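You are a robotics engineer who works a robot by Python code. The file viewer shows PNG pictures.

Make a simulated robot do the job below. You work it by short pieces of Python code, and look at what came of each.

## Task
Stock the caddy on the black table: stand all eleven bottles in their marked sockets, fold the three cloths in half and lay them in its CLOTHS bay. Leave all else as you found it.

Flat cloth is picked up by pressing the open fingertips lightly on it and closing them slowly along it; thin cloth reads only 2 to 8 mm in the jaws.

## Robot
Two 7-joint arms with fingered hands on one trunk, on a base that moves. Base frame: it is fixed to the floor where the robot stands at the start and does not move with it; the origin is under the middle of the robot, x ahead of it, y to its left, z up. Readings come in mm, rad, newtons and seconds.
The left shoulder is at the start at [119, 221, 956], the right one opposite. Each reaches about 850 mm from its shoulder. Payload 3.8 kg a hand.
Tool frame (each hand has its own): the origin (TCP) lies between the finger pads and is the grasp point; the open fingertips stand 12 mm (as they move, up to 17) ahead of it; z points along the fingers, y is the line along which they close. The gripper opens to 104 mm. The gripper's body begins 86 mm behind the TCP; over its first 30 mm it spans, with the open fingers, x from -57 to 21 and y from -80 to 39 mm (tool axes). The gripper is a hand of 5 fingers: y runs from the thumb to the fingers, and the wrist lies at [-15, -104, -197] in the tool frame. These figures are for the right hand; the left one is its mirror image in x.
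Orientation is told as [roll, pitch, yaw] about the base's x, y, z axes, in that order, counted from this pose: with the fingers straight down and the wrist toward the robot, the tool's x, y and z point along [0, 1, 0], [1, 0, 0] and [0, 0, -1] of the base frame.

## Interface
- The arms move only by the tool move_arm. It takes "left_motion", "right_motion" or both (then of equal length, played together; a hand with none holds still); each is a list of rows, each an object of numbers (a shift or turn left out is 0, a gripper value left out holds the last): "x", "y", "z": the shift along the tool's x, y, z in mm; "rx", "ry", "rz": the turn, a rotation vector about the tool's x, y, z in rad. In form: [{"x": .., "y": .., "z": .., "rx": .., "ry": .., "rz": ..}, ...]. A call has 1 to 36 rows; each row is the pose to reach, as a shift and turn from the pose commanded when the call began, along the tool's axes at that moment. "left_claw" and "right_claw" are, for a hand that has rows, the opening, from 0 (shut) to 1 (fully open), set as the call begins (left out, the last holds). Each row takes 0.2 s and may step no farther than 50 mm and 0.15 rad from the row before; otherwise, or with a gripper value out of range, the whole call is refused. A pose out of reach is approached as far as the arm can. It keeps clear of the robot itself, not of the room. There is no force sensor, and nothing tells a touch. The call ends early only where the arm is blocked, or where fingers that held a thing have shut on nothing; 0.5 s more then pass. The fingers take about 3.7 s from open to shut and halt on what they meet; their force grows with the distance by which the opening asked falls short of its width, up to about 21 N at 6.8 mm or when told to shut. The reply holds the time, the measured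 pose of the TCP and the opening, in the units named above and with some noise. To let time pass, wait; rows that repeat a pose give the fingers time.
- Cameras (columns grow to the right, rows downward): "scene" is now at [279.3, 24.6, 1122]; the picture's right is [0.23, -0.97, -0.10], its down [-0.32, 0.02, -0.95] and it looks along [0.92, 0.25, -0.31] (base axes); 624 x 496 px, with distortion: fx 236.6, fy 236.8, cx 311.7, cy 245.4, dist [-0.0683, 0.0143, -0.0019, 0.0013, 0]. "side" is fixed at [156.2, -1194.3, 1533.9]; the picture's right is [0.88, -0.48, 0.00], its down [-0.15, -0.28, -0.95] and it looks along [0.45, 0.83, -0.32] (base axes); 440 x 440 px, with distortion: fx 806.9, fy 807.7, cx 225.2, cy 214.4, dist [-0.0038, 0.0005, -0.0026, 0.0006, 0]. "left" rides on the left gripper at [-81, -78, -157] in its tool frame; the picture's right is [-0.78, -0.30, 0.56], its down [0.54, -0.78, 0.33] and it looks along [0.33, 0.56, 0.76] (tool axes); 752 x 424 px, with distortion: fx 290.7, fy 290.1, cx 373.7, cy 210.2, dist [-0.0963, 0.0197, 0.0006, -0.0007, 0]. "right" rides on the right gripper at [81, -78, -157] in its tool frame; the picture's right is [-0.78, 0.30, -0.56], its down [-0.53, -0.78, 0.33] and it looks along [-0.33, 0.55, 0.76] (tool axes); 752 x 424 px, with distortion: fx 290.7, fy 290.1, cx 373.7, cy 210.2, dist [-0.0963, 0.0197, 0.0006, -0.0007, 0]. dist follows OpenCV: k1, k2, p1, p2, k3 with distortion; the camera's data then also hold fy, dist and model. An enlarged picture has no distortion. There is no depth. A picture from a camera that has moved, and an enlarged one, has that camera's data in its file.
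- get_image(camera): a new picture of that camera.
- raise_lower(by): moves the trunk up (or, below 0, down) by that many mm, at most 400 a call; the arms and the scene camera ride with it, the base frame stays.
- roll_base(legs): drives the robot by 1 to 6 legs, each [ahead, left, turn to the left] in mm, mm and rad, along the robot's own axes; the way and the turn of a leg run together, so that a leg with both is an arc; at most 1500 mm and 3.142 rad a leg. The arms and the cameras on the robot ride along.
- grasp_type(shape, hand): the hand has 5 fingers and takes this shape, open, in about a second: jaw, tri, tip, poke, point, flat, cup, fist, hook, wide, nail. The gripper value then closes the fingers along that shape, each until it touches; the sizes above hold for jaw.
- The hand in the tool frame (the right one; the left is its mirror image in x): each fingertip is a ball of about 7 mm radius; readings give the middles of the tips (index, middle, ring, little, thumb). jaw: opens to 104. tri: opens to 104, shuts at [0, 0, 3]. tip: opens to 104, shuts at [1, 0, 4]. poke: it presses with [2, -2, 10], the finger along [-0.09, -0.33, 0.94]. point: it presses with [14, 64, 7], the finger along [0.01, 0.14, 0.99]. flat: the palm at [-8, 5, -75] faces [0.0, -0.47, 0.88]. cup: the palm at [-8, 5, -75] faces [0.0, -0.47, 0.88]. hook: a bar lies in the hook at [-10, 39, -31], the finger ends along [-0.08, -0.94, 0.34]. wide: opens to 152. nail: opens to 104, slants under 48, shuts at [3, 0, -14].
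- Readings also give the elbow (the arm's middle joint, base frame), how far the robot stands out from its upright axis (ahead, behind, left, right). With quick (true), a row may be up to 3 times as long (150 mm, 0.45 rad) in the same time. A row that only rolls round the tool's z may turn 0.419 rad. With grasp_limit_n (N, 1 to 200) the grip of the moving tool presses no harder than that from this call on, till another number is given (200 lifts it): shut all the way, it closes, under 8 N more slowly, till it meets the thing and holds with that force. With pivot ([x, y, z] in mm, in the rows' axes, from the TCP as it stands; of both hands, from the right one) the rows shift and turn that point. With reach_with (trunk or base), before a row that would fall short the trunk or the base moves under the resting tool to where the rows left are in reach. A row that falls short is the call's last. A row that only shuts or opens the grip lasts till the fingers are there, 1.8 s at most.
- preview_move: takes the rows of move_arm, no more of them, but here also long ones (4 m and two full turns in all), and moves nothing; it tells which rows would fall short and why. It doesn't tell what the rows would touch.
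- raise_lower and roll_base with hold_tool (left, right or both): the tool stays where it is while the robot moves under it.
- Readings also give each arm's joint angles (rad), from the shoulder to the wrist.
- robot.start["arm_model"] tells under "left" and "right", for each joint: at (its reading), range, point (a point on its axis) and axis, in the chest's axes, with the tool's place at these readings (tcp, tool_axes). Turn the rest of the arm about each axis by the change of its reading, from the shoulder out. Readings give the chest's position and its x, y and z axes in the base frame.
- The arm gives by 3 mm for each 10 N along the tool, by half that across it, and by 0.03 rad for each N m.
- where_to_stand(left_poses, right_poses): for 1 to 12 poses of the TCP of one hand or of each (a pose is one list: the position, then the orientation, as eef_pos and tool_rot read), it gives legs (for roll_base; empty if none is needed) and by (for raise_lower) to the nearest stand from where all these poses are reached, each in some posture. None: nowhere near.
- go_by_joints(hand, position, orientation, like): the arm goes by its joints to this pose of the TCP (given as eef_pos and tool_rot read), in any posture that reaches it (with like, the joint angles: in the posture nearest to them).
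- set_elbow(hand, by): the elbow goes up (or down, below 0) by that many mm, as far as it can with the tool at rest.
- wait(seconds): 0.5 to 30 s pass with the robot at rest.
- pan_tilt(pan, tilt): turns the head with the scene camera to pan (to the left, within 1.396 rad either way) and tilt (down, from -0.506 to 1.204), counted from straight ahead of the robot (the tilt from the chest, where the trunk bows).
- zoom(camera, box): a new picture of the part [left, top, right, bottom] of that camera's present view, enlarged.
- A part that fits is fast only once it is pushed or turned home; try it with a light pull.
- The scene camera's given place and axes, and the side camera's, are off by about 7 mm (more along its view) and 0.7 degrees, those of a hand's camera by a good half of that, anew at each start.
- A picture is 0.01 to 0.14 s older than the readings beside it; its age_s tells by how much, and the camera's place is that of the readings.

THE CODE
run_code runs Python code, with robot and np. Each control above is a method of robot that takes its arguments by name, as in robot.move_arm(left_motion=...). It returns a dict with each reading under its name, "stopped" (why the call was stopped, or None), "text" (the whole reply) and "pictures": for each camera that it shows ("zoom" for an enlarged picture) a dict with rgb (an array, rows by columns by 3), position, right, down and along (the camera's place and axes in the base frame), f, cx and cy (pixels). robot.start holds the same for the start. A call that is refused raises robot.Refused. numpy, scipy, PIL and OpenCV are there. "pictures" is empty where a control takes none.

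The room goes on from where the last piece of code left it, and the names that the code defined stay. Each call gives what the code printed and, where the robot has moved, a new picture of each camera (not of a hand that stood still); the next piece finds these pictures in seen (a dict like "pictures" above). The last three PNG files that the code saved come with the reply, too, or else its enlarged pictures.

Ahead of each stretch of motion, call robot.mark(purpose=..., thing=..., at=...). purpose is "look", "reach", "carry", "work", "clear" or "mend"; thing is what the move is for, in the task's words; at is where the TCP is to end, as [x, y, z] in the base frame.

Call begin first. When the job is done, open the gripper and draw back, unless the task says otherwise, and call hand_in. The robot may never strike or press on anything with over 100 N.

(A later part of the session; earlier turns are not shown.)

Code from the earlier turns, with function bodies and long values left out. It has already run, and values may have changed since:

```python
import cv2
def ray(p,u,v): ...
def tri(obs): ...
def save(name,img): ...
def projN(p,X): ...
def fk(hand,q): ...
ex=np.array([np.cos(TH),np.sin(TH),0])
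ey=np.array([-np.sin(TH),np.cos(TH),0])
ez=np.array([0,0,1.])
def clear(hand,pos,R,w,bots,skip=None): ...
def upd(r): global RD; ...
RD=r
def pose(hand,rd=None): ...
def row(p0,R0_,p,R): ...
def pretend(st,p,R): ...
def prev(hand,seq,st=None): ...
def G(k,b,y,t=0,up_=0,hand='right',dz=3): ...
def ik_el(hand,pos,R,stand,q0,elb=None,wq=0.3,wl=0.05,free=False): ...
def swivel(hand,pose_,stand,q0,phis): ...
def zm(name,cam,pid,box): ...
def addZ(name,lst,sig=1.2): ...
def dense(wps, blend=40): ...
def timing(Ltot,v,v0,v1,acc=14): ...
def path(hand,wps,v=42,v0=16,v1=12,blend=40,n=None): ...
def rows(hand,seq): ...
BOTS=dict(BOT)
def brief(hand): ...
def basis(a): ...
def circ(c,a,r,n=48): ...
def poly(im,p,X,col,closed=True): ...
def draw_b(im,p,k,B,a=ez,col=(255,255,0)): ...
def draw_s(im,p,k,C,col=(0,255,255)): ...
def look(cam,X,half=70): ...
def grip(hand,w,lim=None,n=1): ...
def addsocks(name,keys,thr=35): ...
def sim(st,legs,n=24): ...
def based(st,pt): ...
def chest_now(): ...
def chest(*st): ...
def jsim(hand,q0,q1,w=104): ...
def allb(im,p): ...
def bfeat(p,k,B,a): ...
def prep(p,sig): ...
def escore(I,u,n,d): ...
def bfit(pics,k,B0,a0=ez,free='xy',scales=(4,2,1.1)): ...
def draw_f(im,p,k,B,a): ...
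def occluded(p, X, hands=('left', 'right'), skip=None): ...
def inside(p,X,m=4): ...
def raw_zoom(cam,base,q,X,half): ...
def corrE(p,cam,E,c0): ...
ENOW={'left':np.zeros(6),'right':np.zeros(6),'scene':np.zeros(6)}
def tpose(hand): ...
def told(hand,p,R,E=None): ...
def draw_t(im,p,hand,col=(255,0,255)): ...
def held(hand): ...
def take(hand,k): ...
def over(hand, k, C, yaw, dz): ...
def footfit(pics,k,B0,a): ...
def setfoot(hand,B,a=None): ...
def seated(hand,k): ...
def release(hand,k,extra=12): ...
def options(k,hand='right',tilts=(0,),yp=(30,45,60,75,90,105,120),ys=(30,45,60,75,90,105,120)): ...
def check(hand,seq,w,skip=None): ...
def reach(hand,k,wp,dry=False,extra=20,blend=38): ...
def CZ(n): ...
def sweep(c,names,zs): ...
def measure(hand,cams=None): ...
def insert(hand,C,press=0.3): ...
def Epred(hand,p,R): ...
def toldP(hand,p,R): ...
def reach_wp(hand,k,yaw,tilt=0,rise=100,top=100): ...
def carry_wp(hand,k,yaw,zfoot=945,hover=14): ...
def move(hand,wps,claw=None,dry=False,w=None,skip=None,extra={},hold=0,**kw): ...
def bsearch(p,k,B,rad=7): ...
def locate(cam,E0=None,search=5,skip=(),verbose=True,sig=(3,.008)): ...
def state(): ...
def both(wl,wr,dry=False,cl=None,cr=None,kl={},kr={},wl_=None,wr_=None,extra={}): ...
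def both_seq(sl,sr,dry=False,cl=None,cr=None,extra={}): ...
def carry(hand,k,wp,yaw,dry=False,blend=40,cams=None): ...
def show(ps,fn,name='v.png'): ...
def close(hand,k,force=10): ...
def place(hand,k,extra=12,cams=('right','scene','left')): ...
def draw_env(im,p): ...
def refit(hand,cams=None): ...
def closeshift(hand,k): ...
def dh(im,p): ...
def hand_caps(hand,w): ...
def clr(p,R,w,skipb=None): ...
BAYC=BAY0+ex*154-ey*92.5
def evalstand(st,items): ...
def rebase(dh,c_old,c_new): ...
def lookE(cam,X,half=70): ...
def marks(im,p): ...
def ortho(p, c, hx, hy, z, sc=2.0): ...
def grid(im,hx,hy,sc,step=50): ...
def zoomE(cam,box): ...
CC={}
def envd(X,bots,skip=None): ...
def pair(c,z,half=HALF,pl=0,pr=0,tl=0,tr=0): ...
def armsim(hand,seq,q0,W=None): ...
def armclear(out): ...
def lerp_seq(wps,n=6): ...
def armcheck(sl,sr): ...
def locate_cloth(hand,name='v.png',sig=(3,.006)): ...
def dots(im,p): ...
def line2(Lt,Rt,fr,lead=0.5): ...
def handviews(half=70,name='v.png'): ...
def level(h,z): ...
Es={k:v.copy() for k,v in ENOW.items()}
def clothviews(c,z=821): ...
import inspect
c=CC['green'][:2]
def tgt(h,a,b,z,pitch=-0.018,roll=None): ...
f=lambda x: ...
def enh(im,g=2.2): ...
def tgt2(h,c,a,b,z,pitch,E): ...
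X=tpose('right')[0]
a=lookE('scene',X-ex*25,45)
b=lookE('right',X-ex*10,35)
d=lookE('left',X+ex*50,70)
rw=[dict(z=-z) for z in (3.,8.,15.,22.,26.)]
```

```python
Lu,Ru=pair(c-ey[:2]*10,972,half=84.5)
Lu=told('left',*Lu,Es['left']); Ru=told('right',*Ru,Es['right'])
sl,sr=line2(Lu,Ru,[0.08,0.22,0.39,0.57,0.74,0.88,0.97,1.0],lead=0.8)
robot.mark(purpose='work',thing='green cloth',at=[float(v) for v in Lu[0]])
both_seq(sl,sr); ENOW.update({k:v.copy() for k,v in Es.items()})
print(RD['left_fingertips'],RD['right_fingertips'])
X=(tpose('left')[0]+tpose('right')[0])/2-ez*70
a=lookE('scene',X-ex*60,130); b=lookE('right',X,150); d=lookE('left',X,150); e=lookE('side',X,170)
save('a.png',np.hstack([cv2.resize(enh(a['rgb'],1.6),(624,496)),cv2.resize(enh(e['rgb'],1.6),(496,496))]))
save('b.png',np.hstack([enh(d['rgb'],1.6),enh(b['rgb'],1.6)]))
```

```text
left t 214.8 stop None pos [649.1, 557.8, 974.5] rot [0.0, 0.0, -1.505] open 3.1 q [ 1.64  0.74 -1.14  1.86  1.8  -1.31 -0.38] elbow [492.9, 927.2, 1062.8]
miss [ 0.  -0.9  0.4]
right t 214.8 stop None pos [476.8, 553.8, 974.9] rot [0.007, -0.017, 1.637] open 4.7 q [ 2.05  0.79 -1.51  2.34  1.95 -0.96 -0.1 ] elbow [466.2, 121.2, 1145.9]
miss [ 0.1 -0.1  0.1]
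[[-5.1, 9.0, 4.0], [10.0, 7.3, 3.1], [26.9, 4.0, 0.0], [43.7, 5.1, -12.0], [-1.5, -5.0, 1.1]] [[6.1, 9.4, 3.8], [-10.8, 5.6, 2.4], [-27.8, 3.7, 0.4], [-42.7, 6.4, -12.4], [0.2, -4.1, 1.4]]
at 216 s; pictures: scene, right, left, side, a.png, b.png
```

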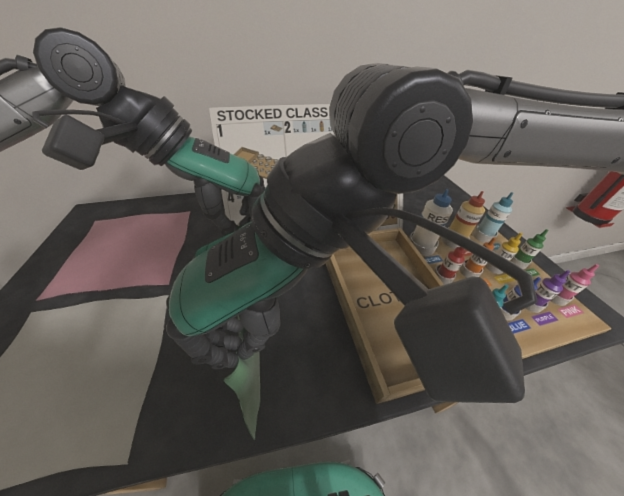

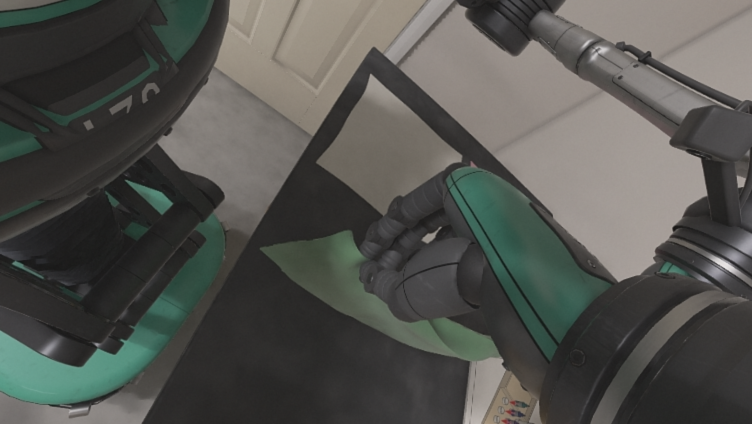

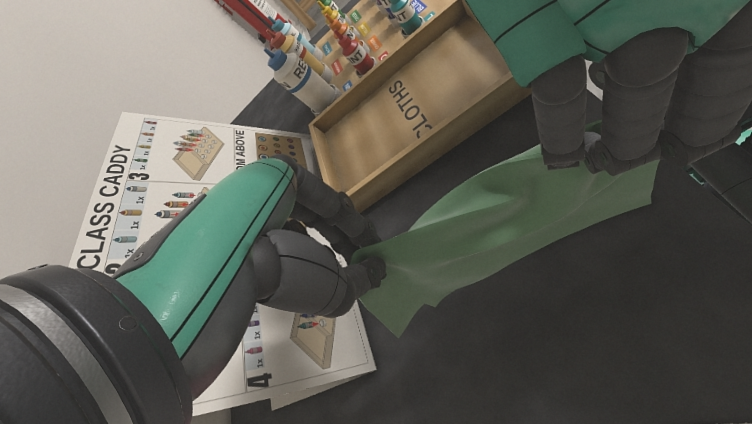

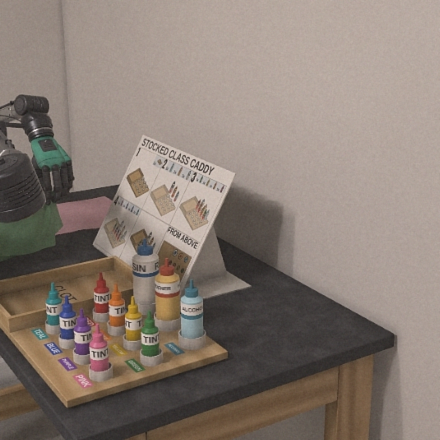

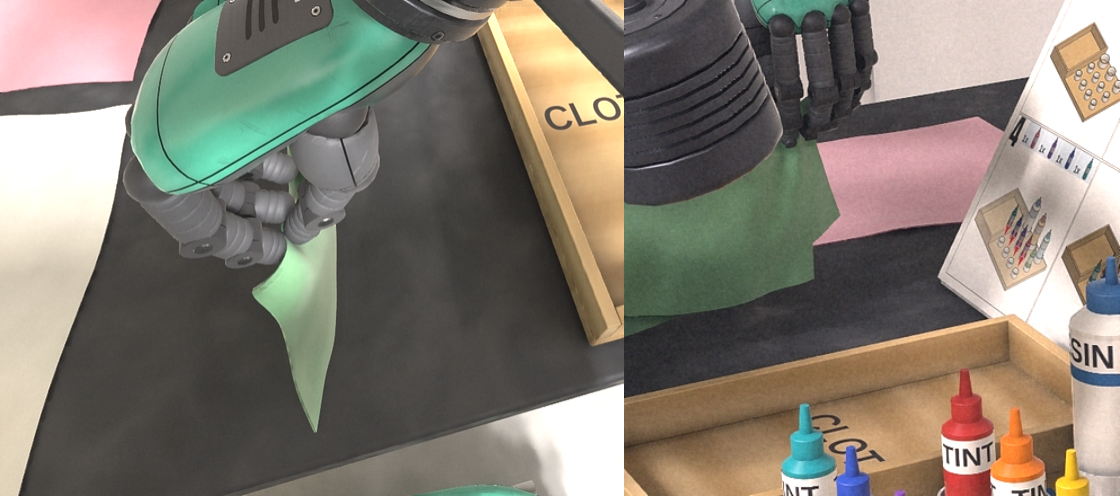

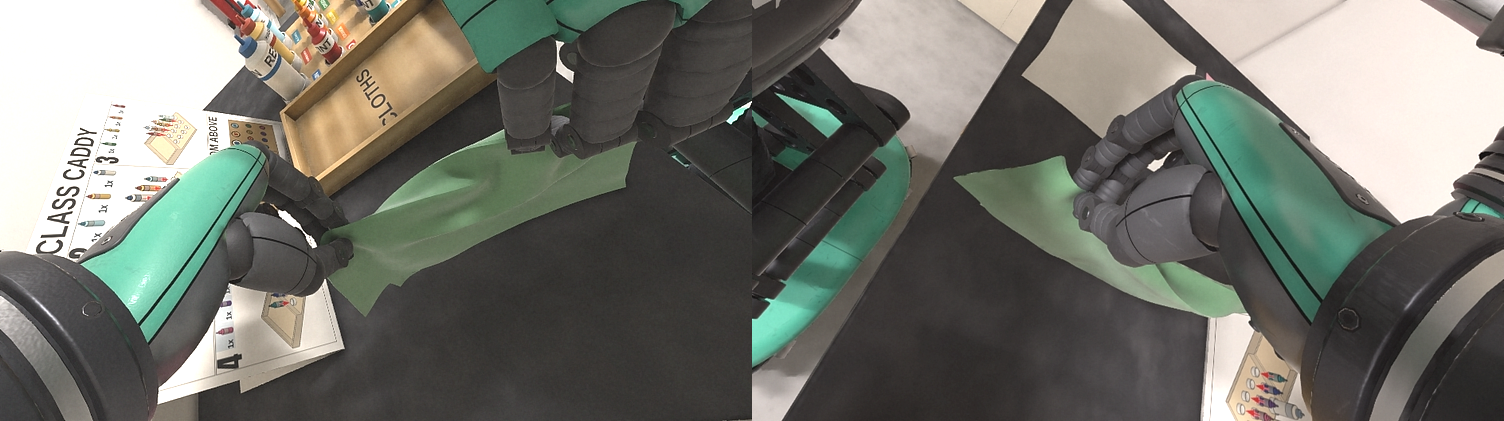

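```python
brief('left'); brief('right')
def vortho(p,c,hx,z0,z1,sc=2.0,off=0):
    a=np.arange(-hx,hx,1/sc); zz=np.arange(z1,z0,-1/sc); Z_,A_=np.meshgrid(zz,a,indexing='ij')
    X=np.array([c[0],c[1],0.])+off*ey+A_.reshape(-1,1)*ex+Z_.reshape(-1,1)*ez; u=projN(p,X).astype(np.float32)
    im=cv2.remap(np.ascontiguousarray(p['rgb']),u[:,0].reshape(A_.shape),u[:,1].reshape(A_.shape),cv2.INTER_CUBIC); im=enh(im,1.8)
    for z in np.arange(np.ceil(z0/20)*20,z1,20):
        y=int((z1-z)*sc); cv2.line(im,(0,y),(12,y),(255,255,0),1); cv2.putText(im,str(int(z)),(14,y+4),0,.4,(255,255,0))
    for b_ in np.arange(-(hx//50)*50,hx,50):
        x=int((b_+hx)*sc); cv2.line(im,(x,0),(x,12),(255,255,0),1); cv2.putText(im,str(int(b_)),(x-10,24),0,.4,(255,255,0))
    return im
def hangviews(name='a.png'):
    M=(tpose('left')[0]+tpose('right')[0])/2; X=M-ez*70
    e=lookE('side',X-ex*20,150); b=lookE('right',X,130); d=lookE('left',X,130)
    save(name,np.hstack([vortho(p,M,150,M[2]-170,M[2]+30,1.6) for p in (e,d,b)])); return e,d,b,M
e,d,b,M=hangviews(); print(M)
save('b.png',cv2.resize(enh(e['rgb'],2.2),(880,880)))
```

```text
left t 214.8 stop None pos [649.1, 557.8, 974.5] rot [0.0, 0.0, -1.505] open 3.1 q [ 1.64  0.74 -1.14  1.86  1.8  -1.31 -0.38] elbow [492.9, 927.2, 1062.8]
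right t 214.8 stop None pos [476.8, 553.8, 974.9] rot [0.007, -0.017, 1.637] open 4.7 q [ 2.05  0.79 -1.51  2.34  1.95 -0.96 -0.1 ] elbow [466.2, 121.2, 1145.9]
[566.366 551.774 972.227]
at 216 s; pictures: a.png, b.png
```

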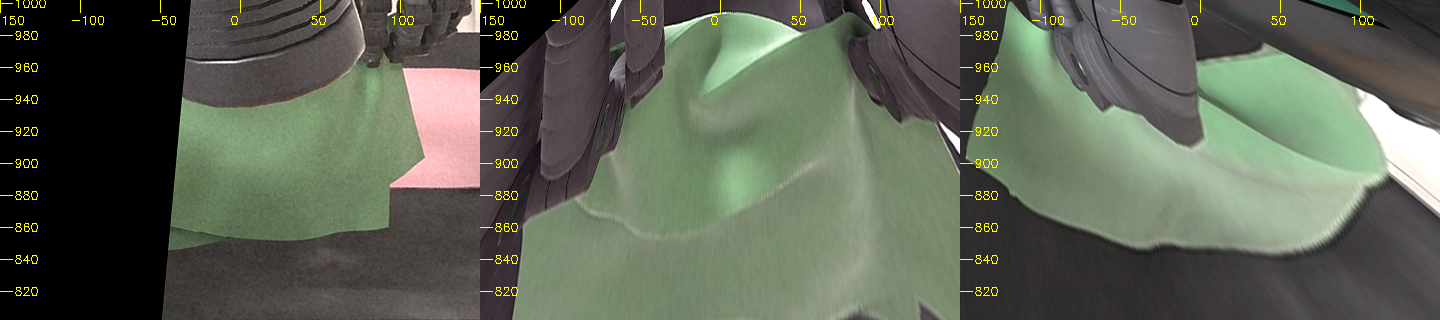

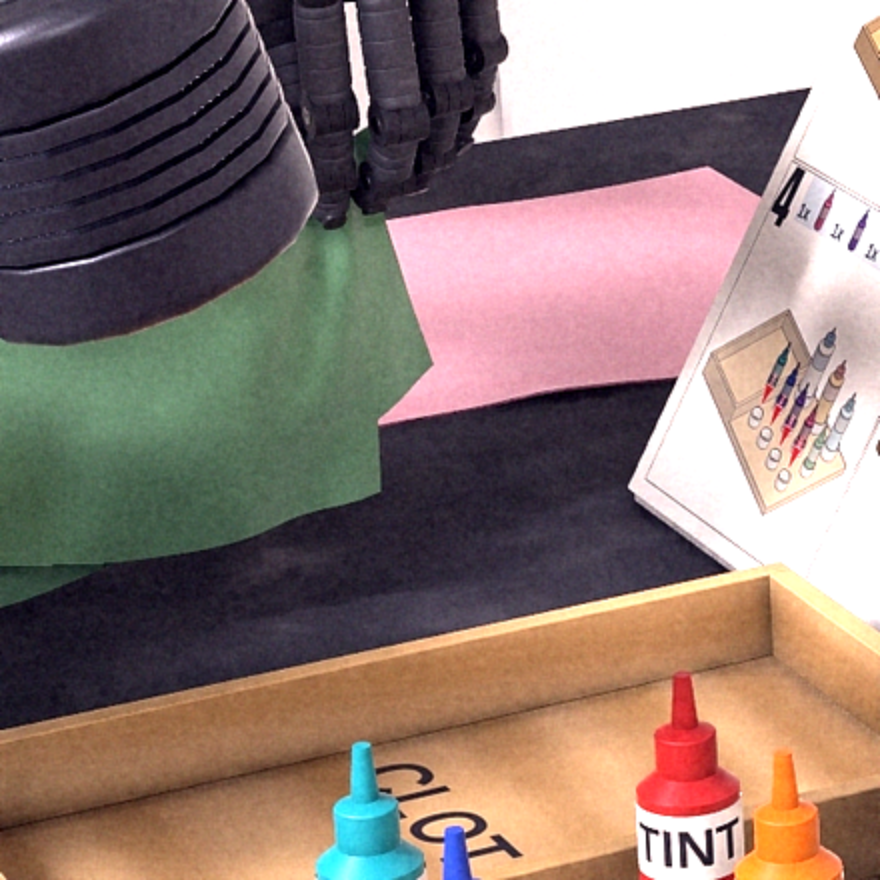

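```python
sc_=lookE('scene',M-ez*70-ex*80,110)
save('a.png',np.hstack([enh(d['rgb'],1.8),enh(b['rgb'],1.8)])); save('b.png',np.hstack([enh(sc_['rgb'],1.8)[:440],enh(e['rgb'],1.8)]))
print([q_['rgb'].shape for q_ in (d,b,sc_,e)])
```

```text
[(421, 752, 3), (421, 752, 3), (497, 624, 3), (440, 440, 3)]
at 216 s; pictures: a.png, b.png
```

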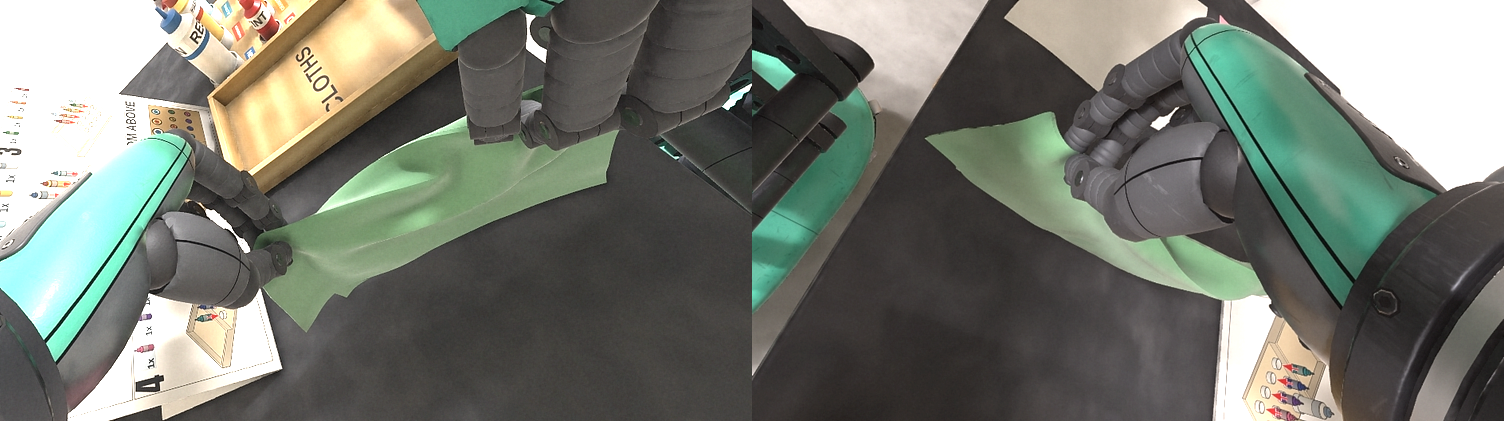

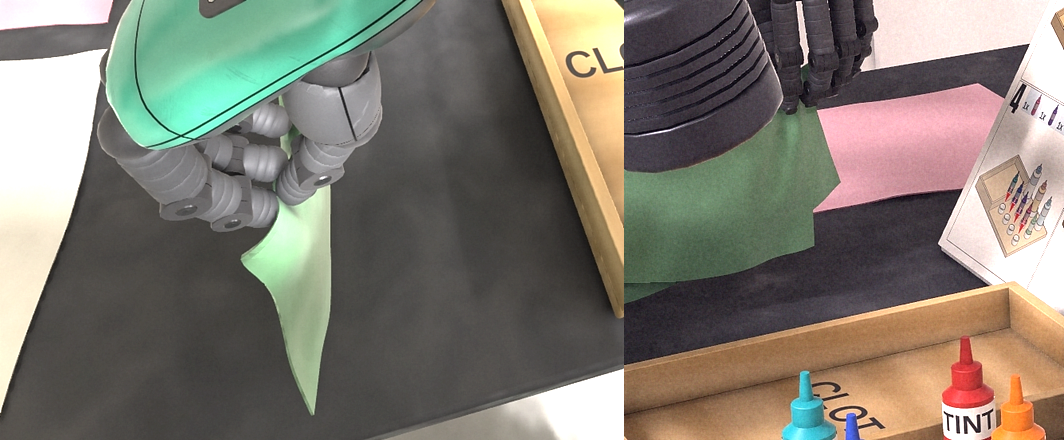

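```python
def rel(X): v=X-M; return np.round([v@ex,v@ey,X[2]],0)
for nm,obs in dict(farL=[(d,306,332),(e,216,182)],farR=[(d,348,297),(e,190,246)],nearR=[(b,924-752,138),(sc_,313,415)],nearTop=[(b,1053-752,113),(sc_,241,258)]).items():
    X,r=tri(obs); print(nm,rel(X),r)
o,dd=ray(d,606,183)
for z in (810,820,830,840,850,860): print('nearL ray',rel(o+dd*(z-o[2])/dd[2]))
print(rel(tpose('left')[0]),rel(tpose('right')[0]))
```

```text
farL [129.  37. 890.] [0.1, 0.1]
farR [ 99.  18. 853.] [0.5, 0.5]
nearR [-144.   11.  871.] [0.3, 0.3]
nearTop [-103.   24.  961.] [0.6, 0.6]
nearL ray [-114.   16.  810.]
nearL ray [-111.   18.  820.]
nearL ray [-107.   20.  830.]
nearL ray [-104.   22.  840.]
nearL ray [-100.   24.  850.]
nearL ray [-97.  26. 860.]
[ 84.  -0. 972.] [-84.   0. 972.]
at 216 s; pictures: none, as the robot has not moved
```

```python
B=np.array([BAYC[0],BAYC[1]])
for w in (5,20):
  for z in (853,865,880):
    for p_ in (0,10,20):
        s=''
        for b_ in (-35,-45,-55,-65):
            Lp,Rp=pair(B+ex[:2]*3+ey[:2]*b_,z,half=84,pl=p_,pr=-p_)
            s+=' | %d L%s R%s'%(b_,clear('left',*Lp,w,BOTS),clear('right',*Rp,w,BOTS))
        print(w,z,p_,s)
```

```text
5 853 0  | -35 L(4.5, 'caddy') R(4.5, 'caddy') | -45 L(4.5, 'caddy') R(4.5, 'caddy') | -55 L(-2.1, 'caddy') R(4.5, 'caddy') | -65 L(-11.1, 'resin') R(-3.9, 'caddy')
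5 853 10  | -35 L(2.9, 'caddy') R(2.9, 'caddy') | -45 L(2.9, 'caddy') R(2.9, 'caddy') | -55 L(2.7, 'caddy') R(2.9, 'caddy') | -65 L(-5.1, 'caddy') R(-1.2, 'caddy')
5 853 20  | -35 L(1.4, 'caddy') R(1.5, 'caddy') | -45 L(1.4, 'caddy') R(1.5, 'caddy') | -55 L(1.4, 'caddy') R(1.5, 'caddy') | -65 L(-2.4, 'caddy') R(1.2, 'caddy')
5 865 0  | -35 L(13.8, 'caddy') R(16.5, 'caddy') | -45 L(8.9, 'resin') R(16.5, 'caddy') | -55 L(-1.1, 'resin') R(9.1, 'caddy') | -65 L(-11.1, 'resin') R(-0.5, 'caddy')
5 865 10  | -35 L(14.7, 'caddy') R(14.9, 'caddy') | -45 L(14.7, 'caddy') R(14.9, 'caddy') | -55 L(8.1, 'caddy') R(10.7, 'caddy') | -65 L(-0.8, 'caddy') R(1.2, 'caddy')
5 865 20  | -35 L(13.4, 'caddy') R(13.5, 'caddy') | -45 L(13.4, 'caddy') R(13.5, 'caddy') | -55 L(10.4, 'caddy') R(11.2, 'caddy') | -65 L(1.1, 'caddy') R(1.2, 'caddy')
5 880 0  | -35 L(18.9, 'resin') R(31.5, 'caddy') | -45 L(8.9, 'resin') R(23.3, 'caddy') | -55 L(-1.1, 'resin') R(14.0, 'caddy') | -65 L(-11.1, 'resin') R(5.8, 'caddy')
5 880 10  | -35 L(26.2, 'caddy') R(29.9, 'caddy') | -45 L(22.1, 'resin') R(23.6, 'caddy') | -55 L(12.3, 'resin') R(14.6, 'caddy') | -65 L(2.7, 'resin') R(6.9, 'caddy')
5 880 20  | -35 L(27.0, 'caddy') R(28.5, 'caddy') | -45 L(24.6, 'caddy') R(24.3, 'caddy') | -55 L(15.7, 'caddy') R(15.5, 'caddy') | -65 L(8.3, 'caddy') R(8.3, 'caddy')
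20 853 0  | -35 L(4.5, 'caddy') R(4.5, 'caddy') | -45 L(1.4, 'caddy') R(4.5, 'caddy') | -55 L(-6.2, 'caddy') R(-0.4, 'caddy') | -65 L(-12.4, 'caddy') R(-9.7, 'caddy')
20 853 10  | -35 L(1.6, 'caddy') R(1.6, 'caddy') | -45 L(1.6, 'caddy') R(1.6, 'caddy') | -55 L(-2.0, 'caddy') R(1.6, 'caddy') | -65 L(-10.2, 'caddy') R(-7.0, 'caddy')
20 853 20  | -35 L(-1.2, 'caddy') R(-1.1, 'caddy') | -45 L(-1.2, 'caddy') R(-1.1, 'caddy') | -55 L(-1.2, 'caddy') R(-1.1, 'caddy') | -65 L(-6.8, 'caddy') R(-5.8, 'caddy')
20 865 0  | -35 L(13.8, 'caddy') R(16.5, 'caddy') | -45 L(8.3, 'caddy') R(12.1, 'caddy') | -55 L(-1.1, 'resin') R(2.3, 'caddy') | -65 L(-11.1, 'resin') R(-6.0, 'caddy')
20 865 10  | -35 L(13.6, 'caddy') R(13.6, 'caddy') | -45 L(11.8, 'caddy') R(13.6, 'caddy') | -55 L(2.6, 'caddy') R(3.8, 'caddy') | -65 L(-5.3, 'caddy') R(-6.2, 'caddy')
20 865 20  | -35 L(10.8, 'caddy') R(10.9, 'caddy') | -45 L(10.8, 'caddy') R(10.9, 'caddy') | -55 L(4.8, 'caddy') R(4.3, 'caddy') | -65 L(-5.1, 'caddy') R(-5.5, 'caddy')
20 880 0  | -35 L(18.9, 'resin') R(25.6, 'caddy') | -45 L(8.9, 'resin') R(16.3, 'caddy') | -55 L(-1.1, 'resin') R(7.7, 'caddy') | -65 L(-11.1, 'resin') R(1.9, 'caddy')
20 880 10  | -35 L(27.0, 'caddy') R(26.5, 'caddy') | -45 L(17.9, 'caddy') R(17.5, 'caddy') | -55 L(9.7, 'resin') R(9.6, 'caddy') | -65 L(-0.3, 'resin') R(4.8, 'caddy')
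20 880 20  | -35 L(25.8, 'caddy') R(25.9, 'caddy') | -45 L(19.6, 'caddy') R(19.4, 'caddy') | -55 L(12.1, 'caddy') R(12.1, 'caddy') | -65 L(6.9, 'resin') R(7.8, 'caddy')
at 216 s; pictures: none, as the robot has not moved
```

```python
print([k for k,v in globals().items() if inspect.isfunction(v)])
def bayp(b_,z,p_=10,a_=3,half=84,bl=0):
    Lp,Rp=pair(B+ex[:2]*a_+ey[:2]*b_,z,half=half,pl=p_,pr=-p_); return (Lp[0]+ey*bl,Lp[1]),Rp
for b_,z in ((170,965),(85,932),(10,893),(-48,860)):
    Lp,Rp=bayp(b_,z); print(b_,f(Epred('left',*Lp)[:3]),f(Epred('right',*Rp)[:3]))
W=[bayp(170,965,3),bayp(85,935,7),bayp(15,897,10)]
wl=[told('left',*w[0],Es['left']) for w in W]; wr=[told('right',*w[1],Es['right']) for w in W]
kw=dict(v=30,v0=10,v1=10)
n_=max(len(path('left',wl,**kw)),len(path('right',wr,**kw))); sl=path('left',wl,n=n_,**kw); sr=path('right',wr,n=n_,**kw)
both_seq(sl,sr,dry=True); armcheck(sl,sr)
print([round(float(np.linalg.norm(a[0]-b[0])),1) for a,b in zip(sl,sr)])
```

```text
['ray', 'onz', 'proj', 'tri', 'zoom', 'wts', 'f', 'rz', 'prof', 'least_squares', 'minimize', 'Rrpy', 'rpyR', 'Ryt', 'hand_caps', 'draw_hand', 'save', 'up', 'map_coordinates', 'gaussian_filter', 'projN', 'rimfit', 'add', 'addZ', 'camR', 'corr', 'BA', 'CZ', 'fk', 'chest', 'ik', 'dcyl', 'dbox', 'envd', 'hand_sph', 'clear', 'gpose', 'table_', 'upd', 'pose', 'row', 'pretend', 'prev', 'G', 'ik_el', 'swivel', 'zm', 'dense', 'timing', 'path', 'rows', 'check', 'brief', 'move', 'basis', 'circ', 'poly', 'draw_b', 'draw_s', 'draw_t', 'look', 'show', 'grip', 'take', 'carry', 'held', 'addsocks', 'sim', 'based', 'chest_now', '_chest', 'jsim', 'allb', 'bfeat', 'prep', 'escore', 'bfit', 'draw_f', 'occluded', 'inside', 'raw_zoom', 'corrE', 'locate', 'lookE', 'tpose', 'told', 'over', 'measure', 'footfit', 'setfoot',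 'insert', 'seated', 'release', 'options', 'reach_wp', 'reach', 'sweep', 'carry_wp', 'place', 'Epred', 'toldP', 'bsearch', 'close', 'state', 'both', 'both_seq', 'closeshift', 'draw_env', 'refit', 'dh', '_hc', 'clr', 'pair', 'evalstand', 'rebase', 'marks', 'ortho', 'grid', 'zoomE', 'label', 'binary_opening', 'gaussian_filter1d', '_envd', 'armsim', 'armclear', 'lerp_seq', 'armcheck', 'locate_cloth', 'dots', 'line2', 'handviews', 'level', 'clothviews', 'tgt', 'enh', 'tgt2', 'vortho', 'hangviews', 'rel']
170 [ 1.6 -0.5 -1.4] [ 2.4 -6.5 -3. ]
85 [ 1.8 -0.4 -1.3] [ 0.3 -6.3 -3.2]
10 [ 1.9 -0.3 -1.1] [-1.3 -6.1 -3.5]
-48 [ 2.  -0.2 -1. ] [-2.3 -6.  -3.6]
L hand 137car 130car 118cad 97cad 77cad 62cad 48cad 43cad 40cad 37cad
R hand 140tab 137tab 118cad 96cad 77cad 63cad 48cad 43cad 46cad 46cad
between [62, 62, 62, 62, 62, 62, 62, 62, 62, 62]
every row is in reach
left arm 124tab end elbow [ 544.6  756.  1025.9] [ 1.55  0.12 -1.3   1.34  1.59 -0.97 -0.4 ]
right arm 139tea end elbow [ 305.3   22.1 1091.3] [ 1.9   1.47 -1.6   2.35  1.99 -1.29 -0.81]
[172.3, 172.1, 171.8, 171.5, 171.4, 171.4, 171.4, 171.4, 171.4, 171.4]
at 216 s; pictures: scene, side
```

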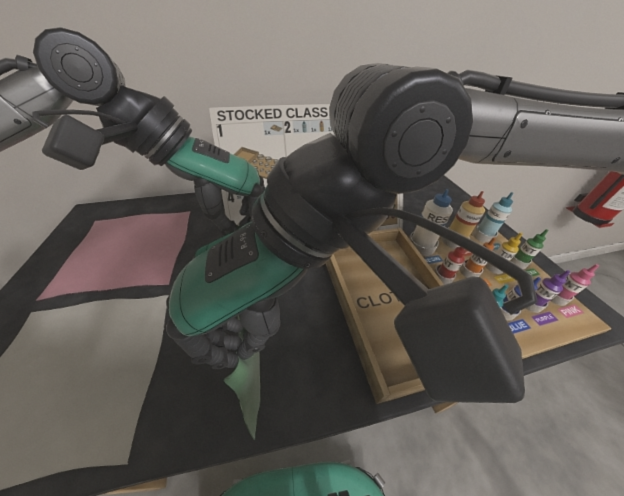

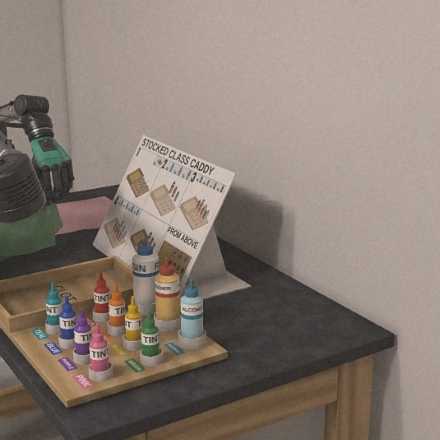

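```python
wl=[toldP('left',*w[0]) for w in W]; wr=[toldP('right',*w[1]) for w in W]
n_=max(len(path('left',wl,**kw)),len(path('right',wr,**kw))); sl=path('left',wl,n=n_,**kw); sr=path('right',wr,n=n_,**kw)
robot.mark(purpose='carry',thing='green cloth',at=[float(v) for v in wl[-1][0]])
both_seq(sl,sr)
```

```text
left t 218.6 stop None pos [686.9, 327.5, 898.4] rot [-0.003, -0.174, -1.51] open 3.1 q [ 1.57  0.12 -1.31  1.34  1.59 -0.96 -0.39] elbow [546.1, 755.1, 1027.1]
miss [-0.8 -0.2  0.3]
right t 218.6 stop None pos [522.8, 323.2, 900.2] rot [-0.006, 0.166, 1.639] open 4.7 q [ 1.87  1.46 -1.56  2.34  1.98 -1.29 -0.81] elbow [306.8, 23.0, 1090.1]
miss [-0.4  0.2 -0.2]
at 219 s; pictures: scene, right, left, side
```

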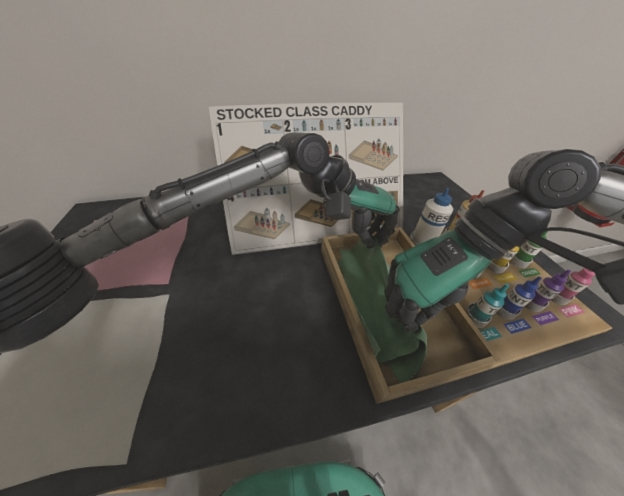

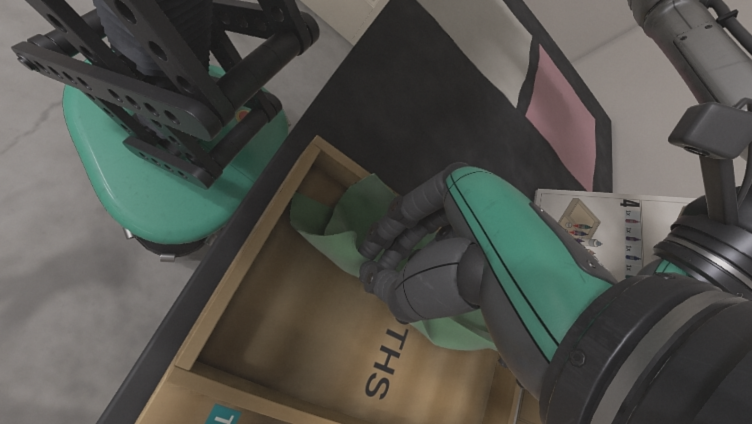

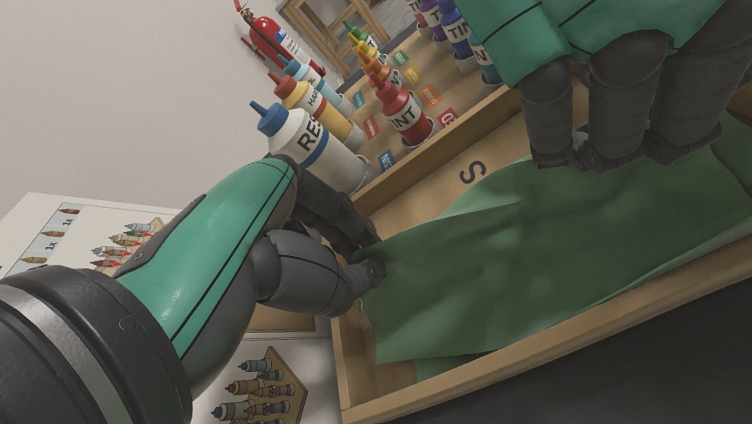

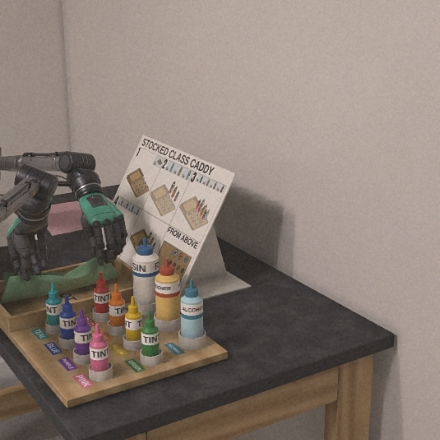

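```python
B3=np.array([BAYC[0],BAYC[1],0.])
def bx(a,b,z): return B3+ex*a+ey*b+ez*z
def rect(a0,a1,b0,b1,z,n=25):
    C=[bx(a0,b0,z),bx(a1,b0,z),bx(a1,b1,z),bx(a0,b1,z)]
    return [np.linspace(C[i],C[(i+1)%4],n) for i in range(4)]
def draw_bay(im,p):
    for seg in rect(-146,147,-85,85,867)+rect(-154,155,-94,94,867):
        seg=seg[(seg-p['position'])@p['along']>20]
        for u in projN(p,seg): 
            if abs(u[0])<2000 and abs(u[1])<2000: cv2.circle(im,(int(round(u[0])),int(round(u[1]))),1,(255,0,0),-1)
def fullE(h): 
    return corrE(robot.get_image(camera=h)['pictures'][h],h,ENOW[h],pose(h)[0] if h in('left','right') else np.array([750,50,850.]))
locate('left')
a=zoomE('left',[300,60,752,424]); b=zoomE('right',[130,110,600,424])
show([a,b],lambda im,p:(draw_bay(im,p),draw_t(im,p,'left'),draw_t(im,p,'right')),'a.png'); print(ENOW)
```

```text
left E [ 0.9 -1.7 -1.6] [ 0.005 -0.004 -0.004] sd [1.2 1.5 1.3] red:0.2 resin:0.2 [('teal', np.float64(0.62))]
{'left': array([ 0.91 , -1.68 , -1.608,  0.005, -0.004, -0.004]), 'right': array([-1.11 , -6.145, -3.427, -0.013,  0.005, -0.007]), 'scene': array([0., 0., 0., 0., 0., 0.]), 'side': array([0., 0., 0., 0., 0., 0.])}
at 219 s; pictures: a.png
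```

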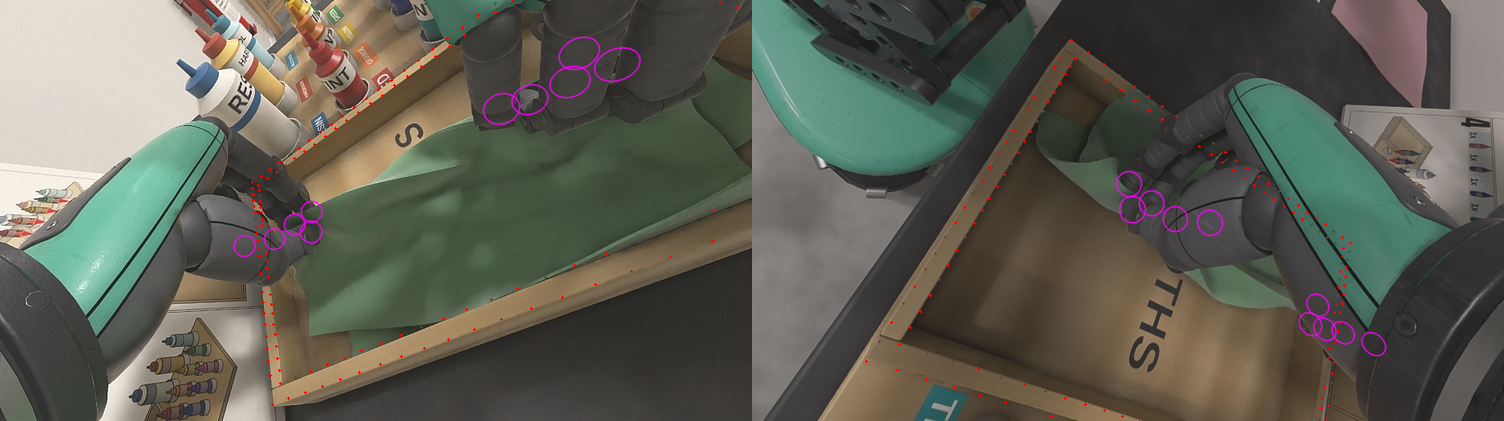

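```python
Es={k:v.copy() for k,v in ENOW.items()}
W=[bayp(-22,876,10,a_=5),bayp(-47,860,10,a_=5)]
wl=[told('left',*w[0]) for w in W]; wr=[told('right',*w[1]) for w in W]
kw=dict(v=20,v0=12,v1=7)
n_=max(len(path('left',wl,**kw)),len(path('right',wr,**kw))); sl=path('left',wl,n=n_,**kw); sr=path('right',wr,n=n_,**kw)
ok=both_seq(sl,sr,dry=True); armcheck(sl,sr)
if ok:
    robot.mark(purpose='carry',thing='green cloth',at=[float(v) for v in wl[-1][0]])
    both_seq(sl,sr); ENOW.update({k:v.copy() for k,v in Es.items()})
def bayviews(z=839,name='v.png',sc=1.7,g=1.9):
    X=bx(0,0,845); pc=lookE('scene',X,150); pl_=fullE('left') ; pr_=fullE('right')
    try: pl_=lookE('left',X,170); pr_=lookE('right',X,170)
    except Exception as e_: print(e_)
    save(name,np.hstack([grid(enh(ortho(p,B3,165,110,z,sc*1.2),g),165,110,sc*1.2) for p in (pl_,pc,pr_)])); return pl_,pc,pr_
ps=bayviews()
```

```text
L hand 34cad 27cad 18cad 12cad 10cad
R hand 41cad 32cad 22cad 13cad 9cad
between [58, 58, 59, 59, 59]
every row is in reach
left arm 116tab end elbow [ 537.   690.9 1018. ] [ 1.53 -0.1  -1.35  1.06  1.58 -0.9  -0.48]
right arm 98tea end elbow [ 268.1   17.4 1082.9] [ 1.81  1.6  -1.62  2.26  1.97 -1.29 -1.06]
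left t 220.5 stop None pos [694.9, 267.4, 861.9] rot [-0.005, -0.183, -1.499] open 3.1 q [ 1.58 -0.08 -1.43  1.07  1.67 -0.84 -0.48] elbow [539.9, 694.9, 1031.9]
miss [0.3 0.  0.3]
right t 220.5 stop None pos [529.0, 261.4, 863.6] rot [-0.007, 0.164, 1.638] open 4.7 q [ 1.79  1.6  -1.61  2.26  1.96 -1.29 -1.06] elbow [268.0, 18.0, 1084.0]
miss [0.1 0.2 0.2]
at 221 s; pictures: scene, right, left, side, v.png
```

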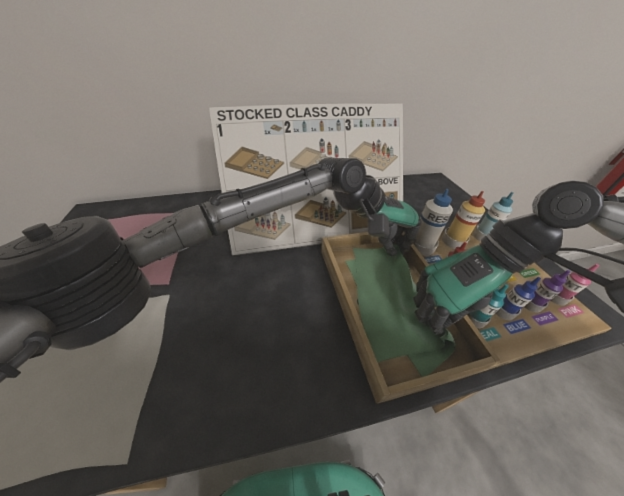

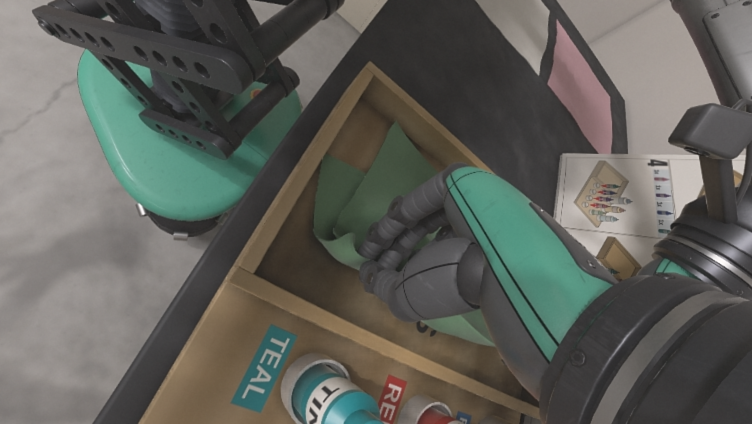

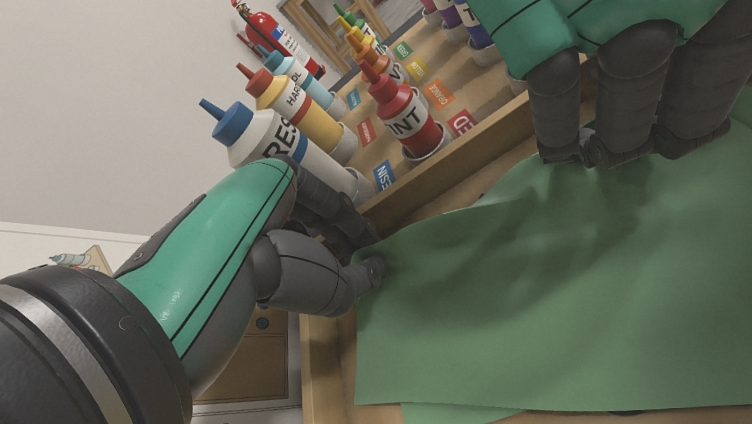

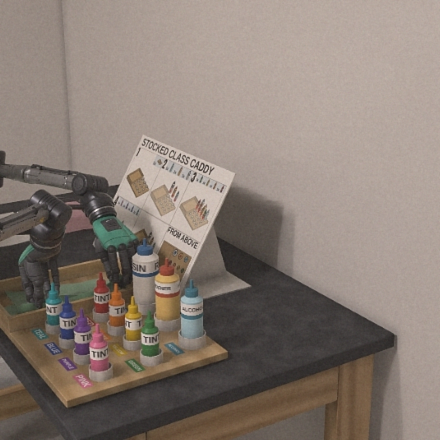

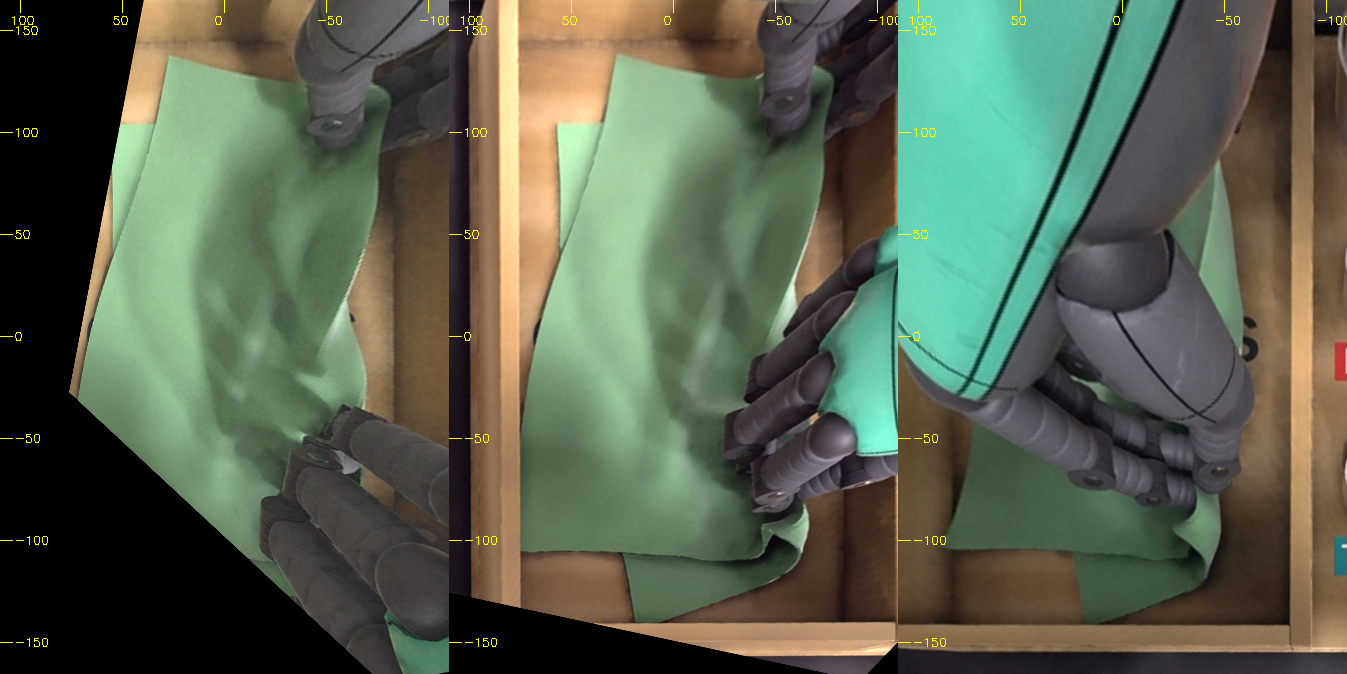

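```python
W=[bayp(-20,925,8,a_=3),bayp(35,998,4,a_=2),bayp(160,1006,0,a_=0),bayp(280,985,0,a_=-8),bayp(282,945,0,a_=-10),bayp(228,893,0,a_=-10),bayp(166,836,0,a_=-10)]
wl=[toldP('left',*w[0]) for w in W]; wr=[toldP('right',*w[1]) for w in W]
kw=dict(v=36,v0=12,v1=8,blend=35)
n_=max(len(path('left',wl,**kw)),len(path('right',wr,**kw))); sl=path('left',wl,n=n_,**kw); sr=path('right',wr,n=n_,**kw)
ok=both_seq(sl,sr,dry=True); armcheck(sl,sr); print(n_,f(wl[-1][0]),f(wr[-1][0]))
print([round(float(np.linalg.norm(a[0]-b[0])),1) for a,b in zip(sl,sr)])
```

```text
L hand 13cad 27cad 43res 65res 95res 116cad 120cad 124cad 131cad 138car 137car 135car 125car 100tab 75tab 50tab 26tab 10tab 5tab
R hand 15cad 31cad 57cad 84cad 106cad 116cad 120cad 124cad 131cad 143cad 159cad 155tab 130tab 100tab 75tab 50tab 26tab 9tab 4tab
between [59, 59, 59, 59, 59, 59, 60, 60, 60, 61, 61, 61, 60, 61, 61, 61, 61, 62, 62]
every row is in reach
left arm 125tab end elbow [ 518.2  874.  1026.6] [ 1.55  0.54 -1.43  1.71  1.62 -1.01 -0.41]
right arm 107tea end elbow [ 407.3   62.3 1085.4] [ 1.83  1.09 -1.8   2.41  1.72 -0.82 -0.46]
19 [665.6 478.3 837.9] [495.6 473.5 838.9]
[165.8, 165.4, 165.1, 165.1, 165.3, 165.7, 166.3, 167.0, 167.6, 168.2, 168.9, 169.5, 170.3, 170.9, 171.1, 171.0, 170.6, 170.2, 170.1]
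at 221 s; pictures: scene, side
```

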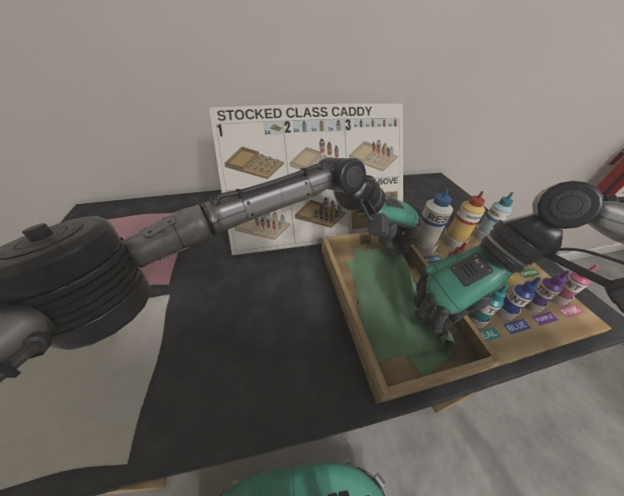

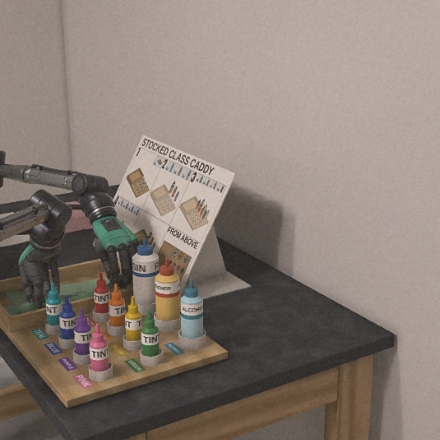

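```python
W=[bayp(-20,925,8,a_=3),bayp(35,998,4,a_=2),bayp(160,1006,0,a_=-3),bayp(280,985,0,a_=-12),bayp(282,945,0,a_=-15),bayp(228,893,0,a_=-15),bayp(166,838,0,a_=-15)]
wl=[toldP('left',*w[0]) for w in W]; wr=[toldP('right',*w[1]) for w in W]
n_=max(len(path('left',wl,**kw)),len(path('right',wr,**kw))); sl=path('left',wl,n=n_,**kw); sr=path('right',wr,n=n_,**kw)
robot.mark(purpose='mend',thing='green cloth',at=[float(v) for v in wl[-1][0]])
both_seq(sl,sr)
G0=bx(-15,230,0)
def tabviews(G,hx=165,hy=110,z=821,sc=2.0,g=1.9,name='v.png'):
    X=G+ez*825; ps=[lookE('left',X,170),lookE('scene',X,150),lookE('right',X,170)]
    save(name,np.hstack([grid(enh(ortho(p,G,hx,hy,z,sc),g),hx,hy,sc) for p in ps])); return ps
ps=tabviews(G0); print(ENOW)
```

```text
left t 225.0 stop None pos [660.3, 477.2, 839.0] rot [-0.003, -0.007, -1.504] open 3.1 q [ 1.58  0.55 -1.47  1.74  1.63 -0.98 -0.39] elbow [518.9, 876.8, 1033.0]
miss [-0.3 -0.8 -0.9]
right t 225.0 stop None pos [490.0, 472.8, 841.3] rot [0.01, -0.019, 1.642] open 4.7 q [ 1.89  1.1  -1.85  2.43  1.75 -0.8  -0.46] elbow [403.9, 59.9, 1091.0]
miss [-0.5 -0.4  0.4]
{'left': array([ 1.551, -0.969, -1.868,  0.005, -0.004, -0.001]), 'right': array([ 4.16 , -6.806, -2.912, -0.013, -0.007, -0.005]), 'scene': array([0., 0., 0., 0., 0., 0.]), 'side': array([0., 0., 0., 0., 0., 0.])}
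at 225 s; pictures: scene, right, left, side, v.png
```

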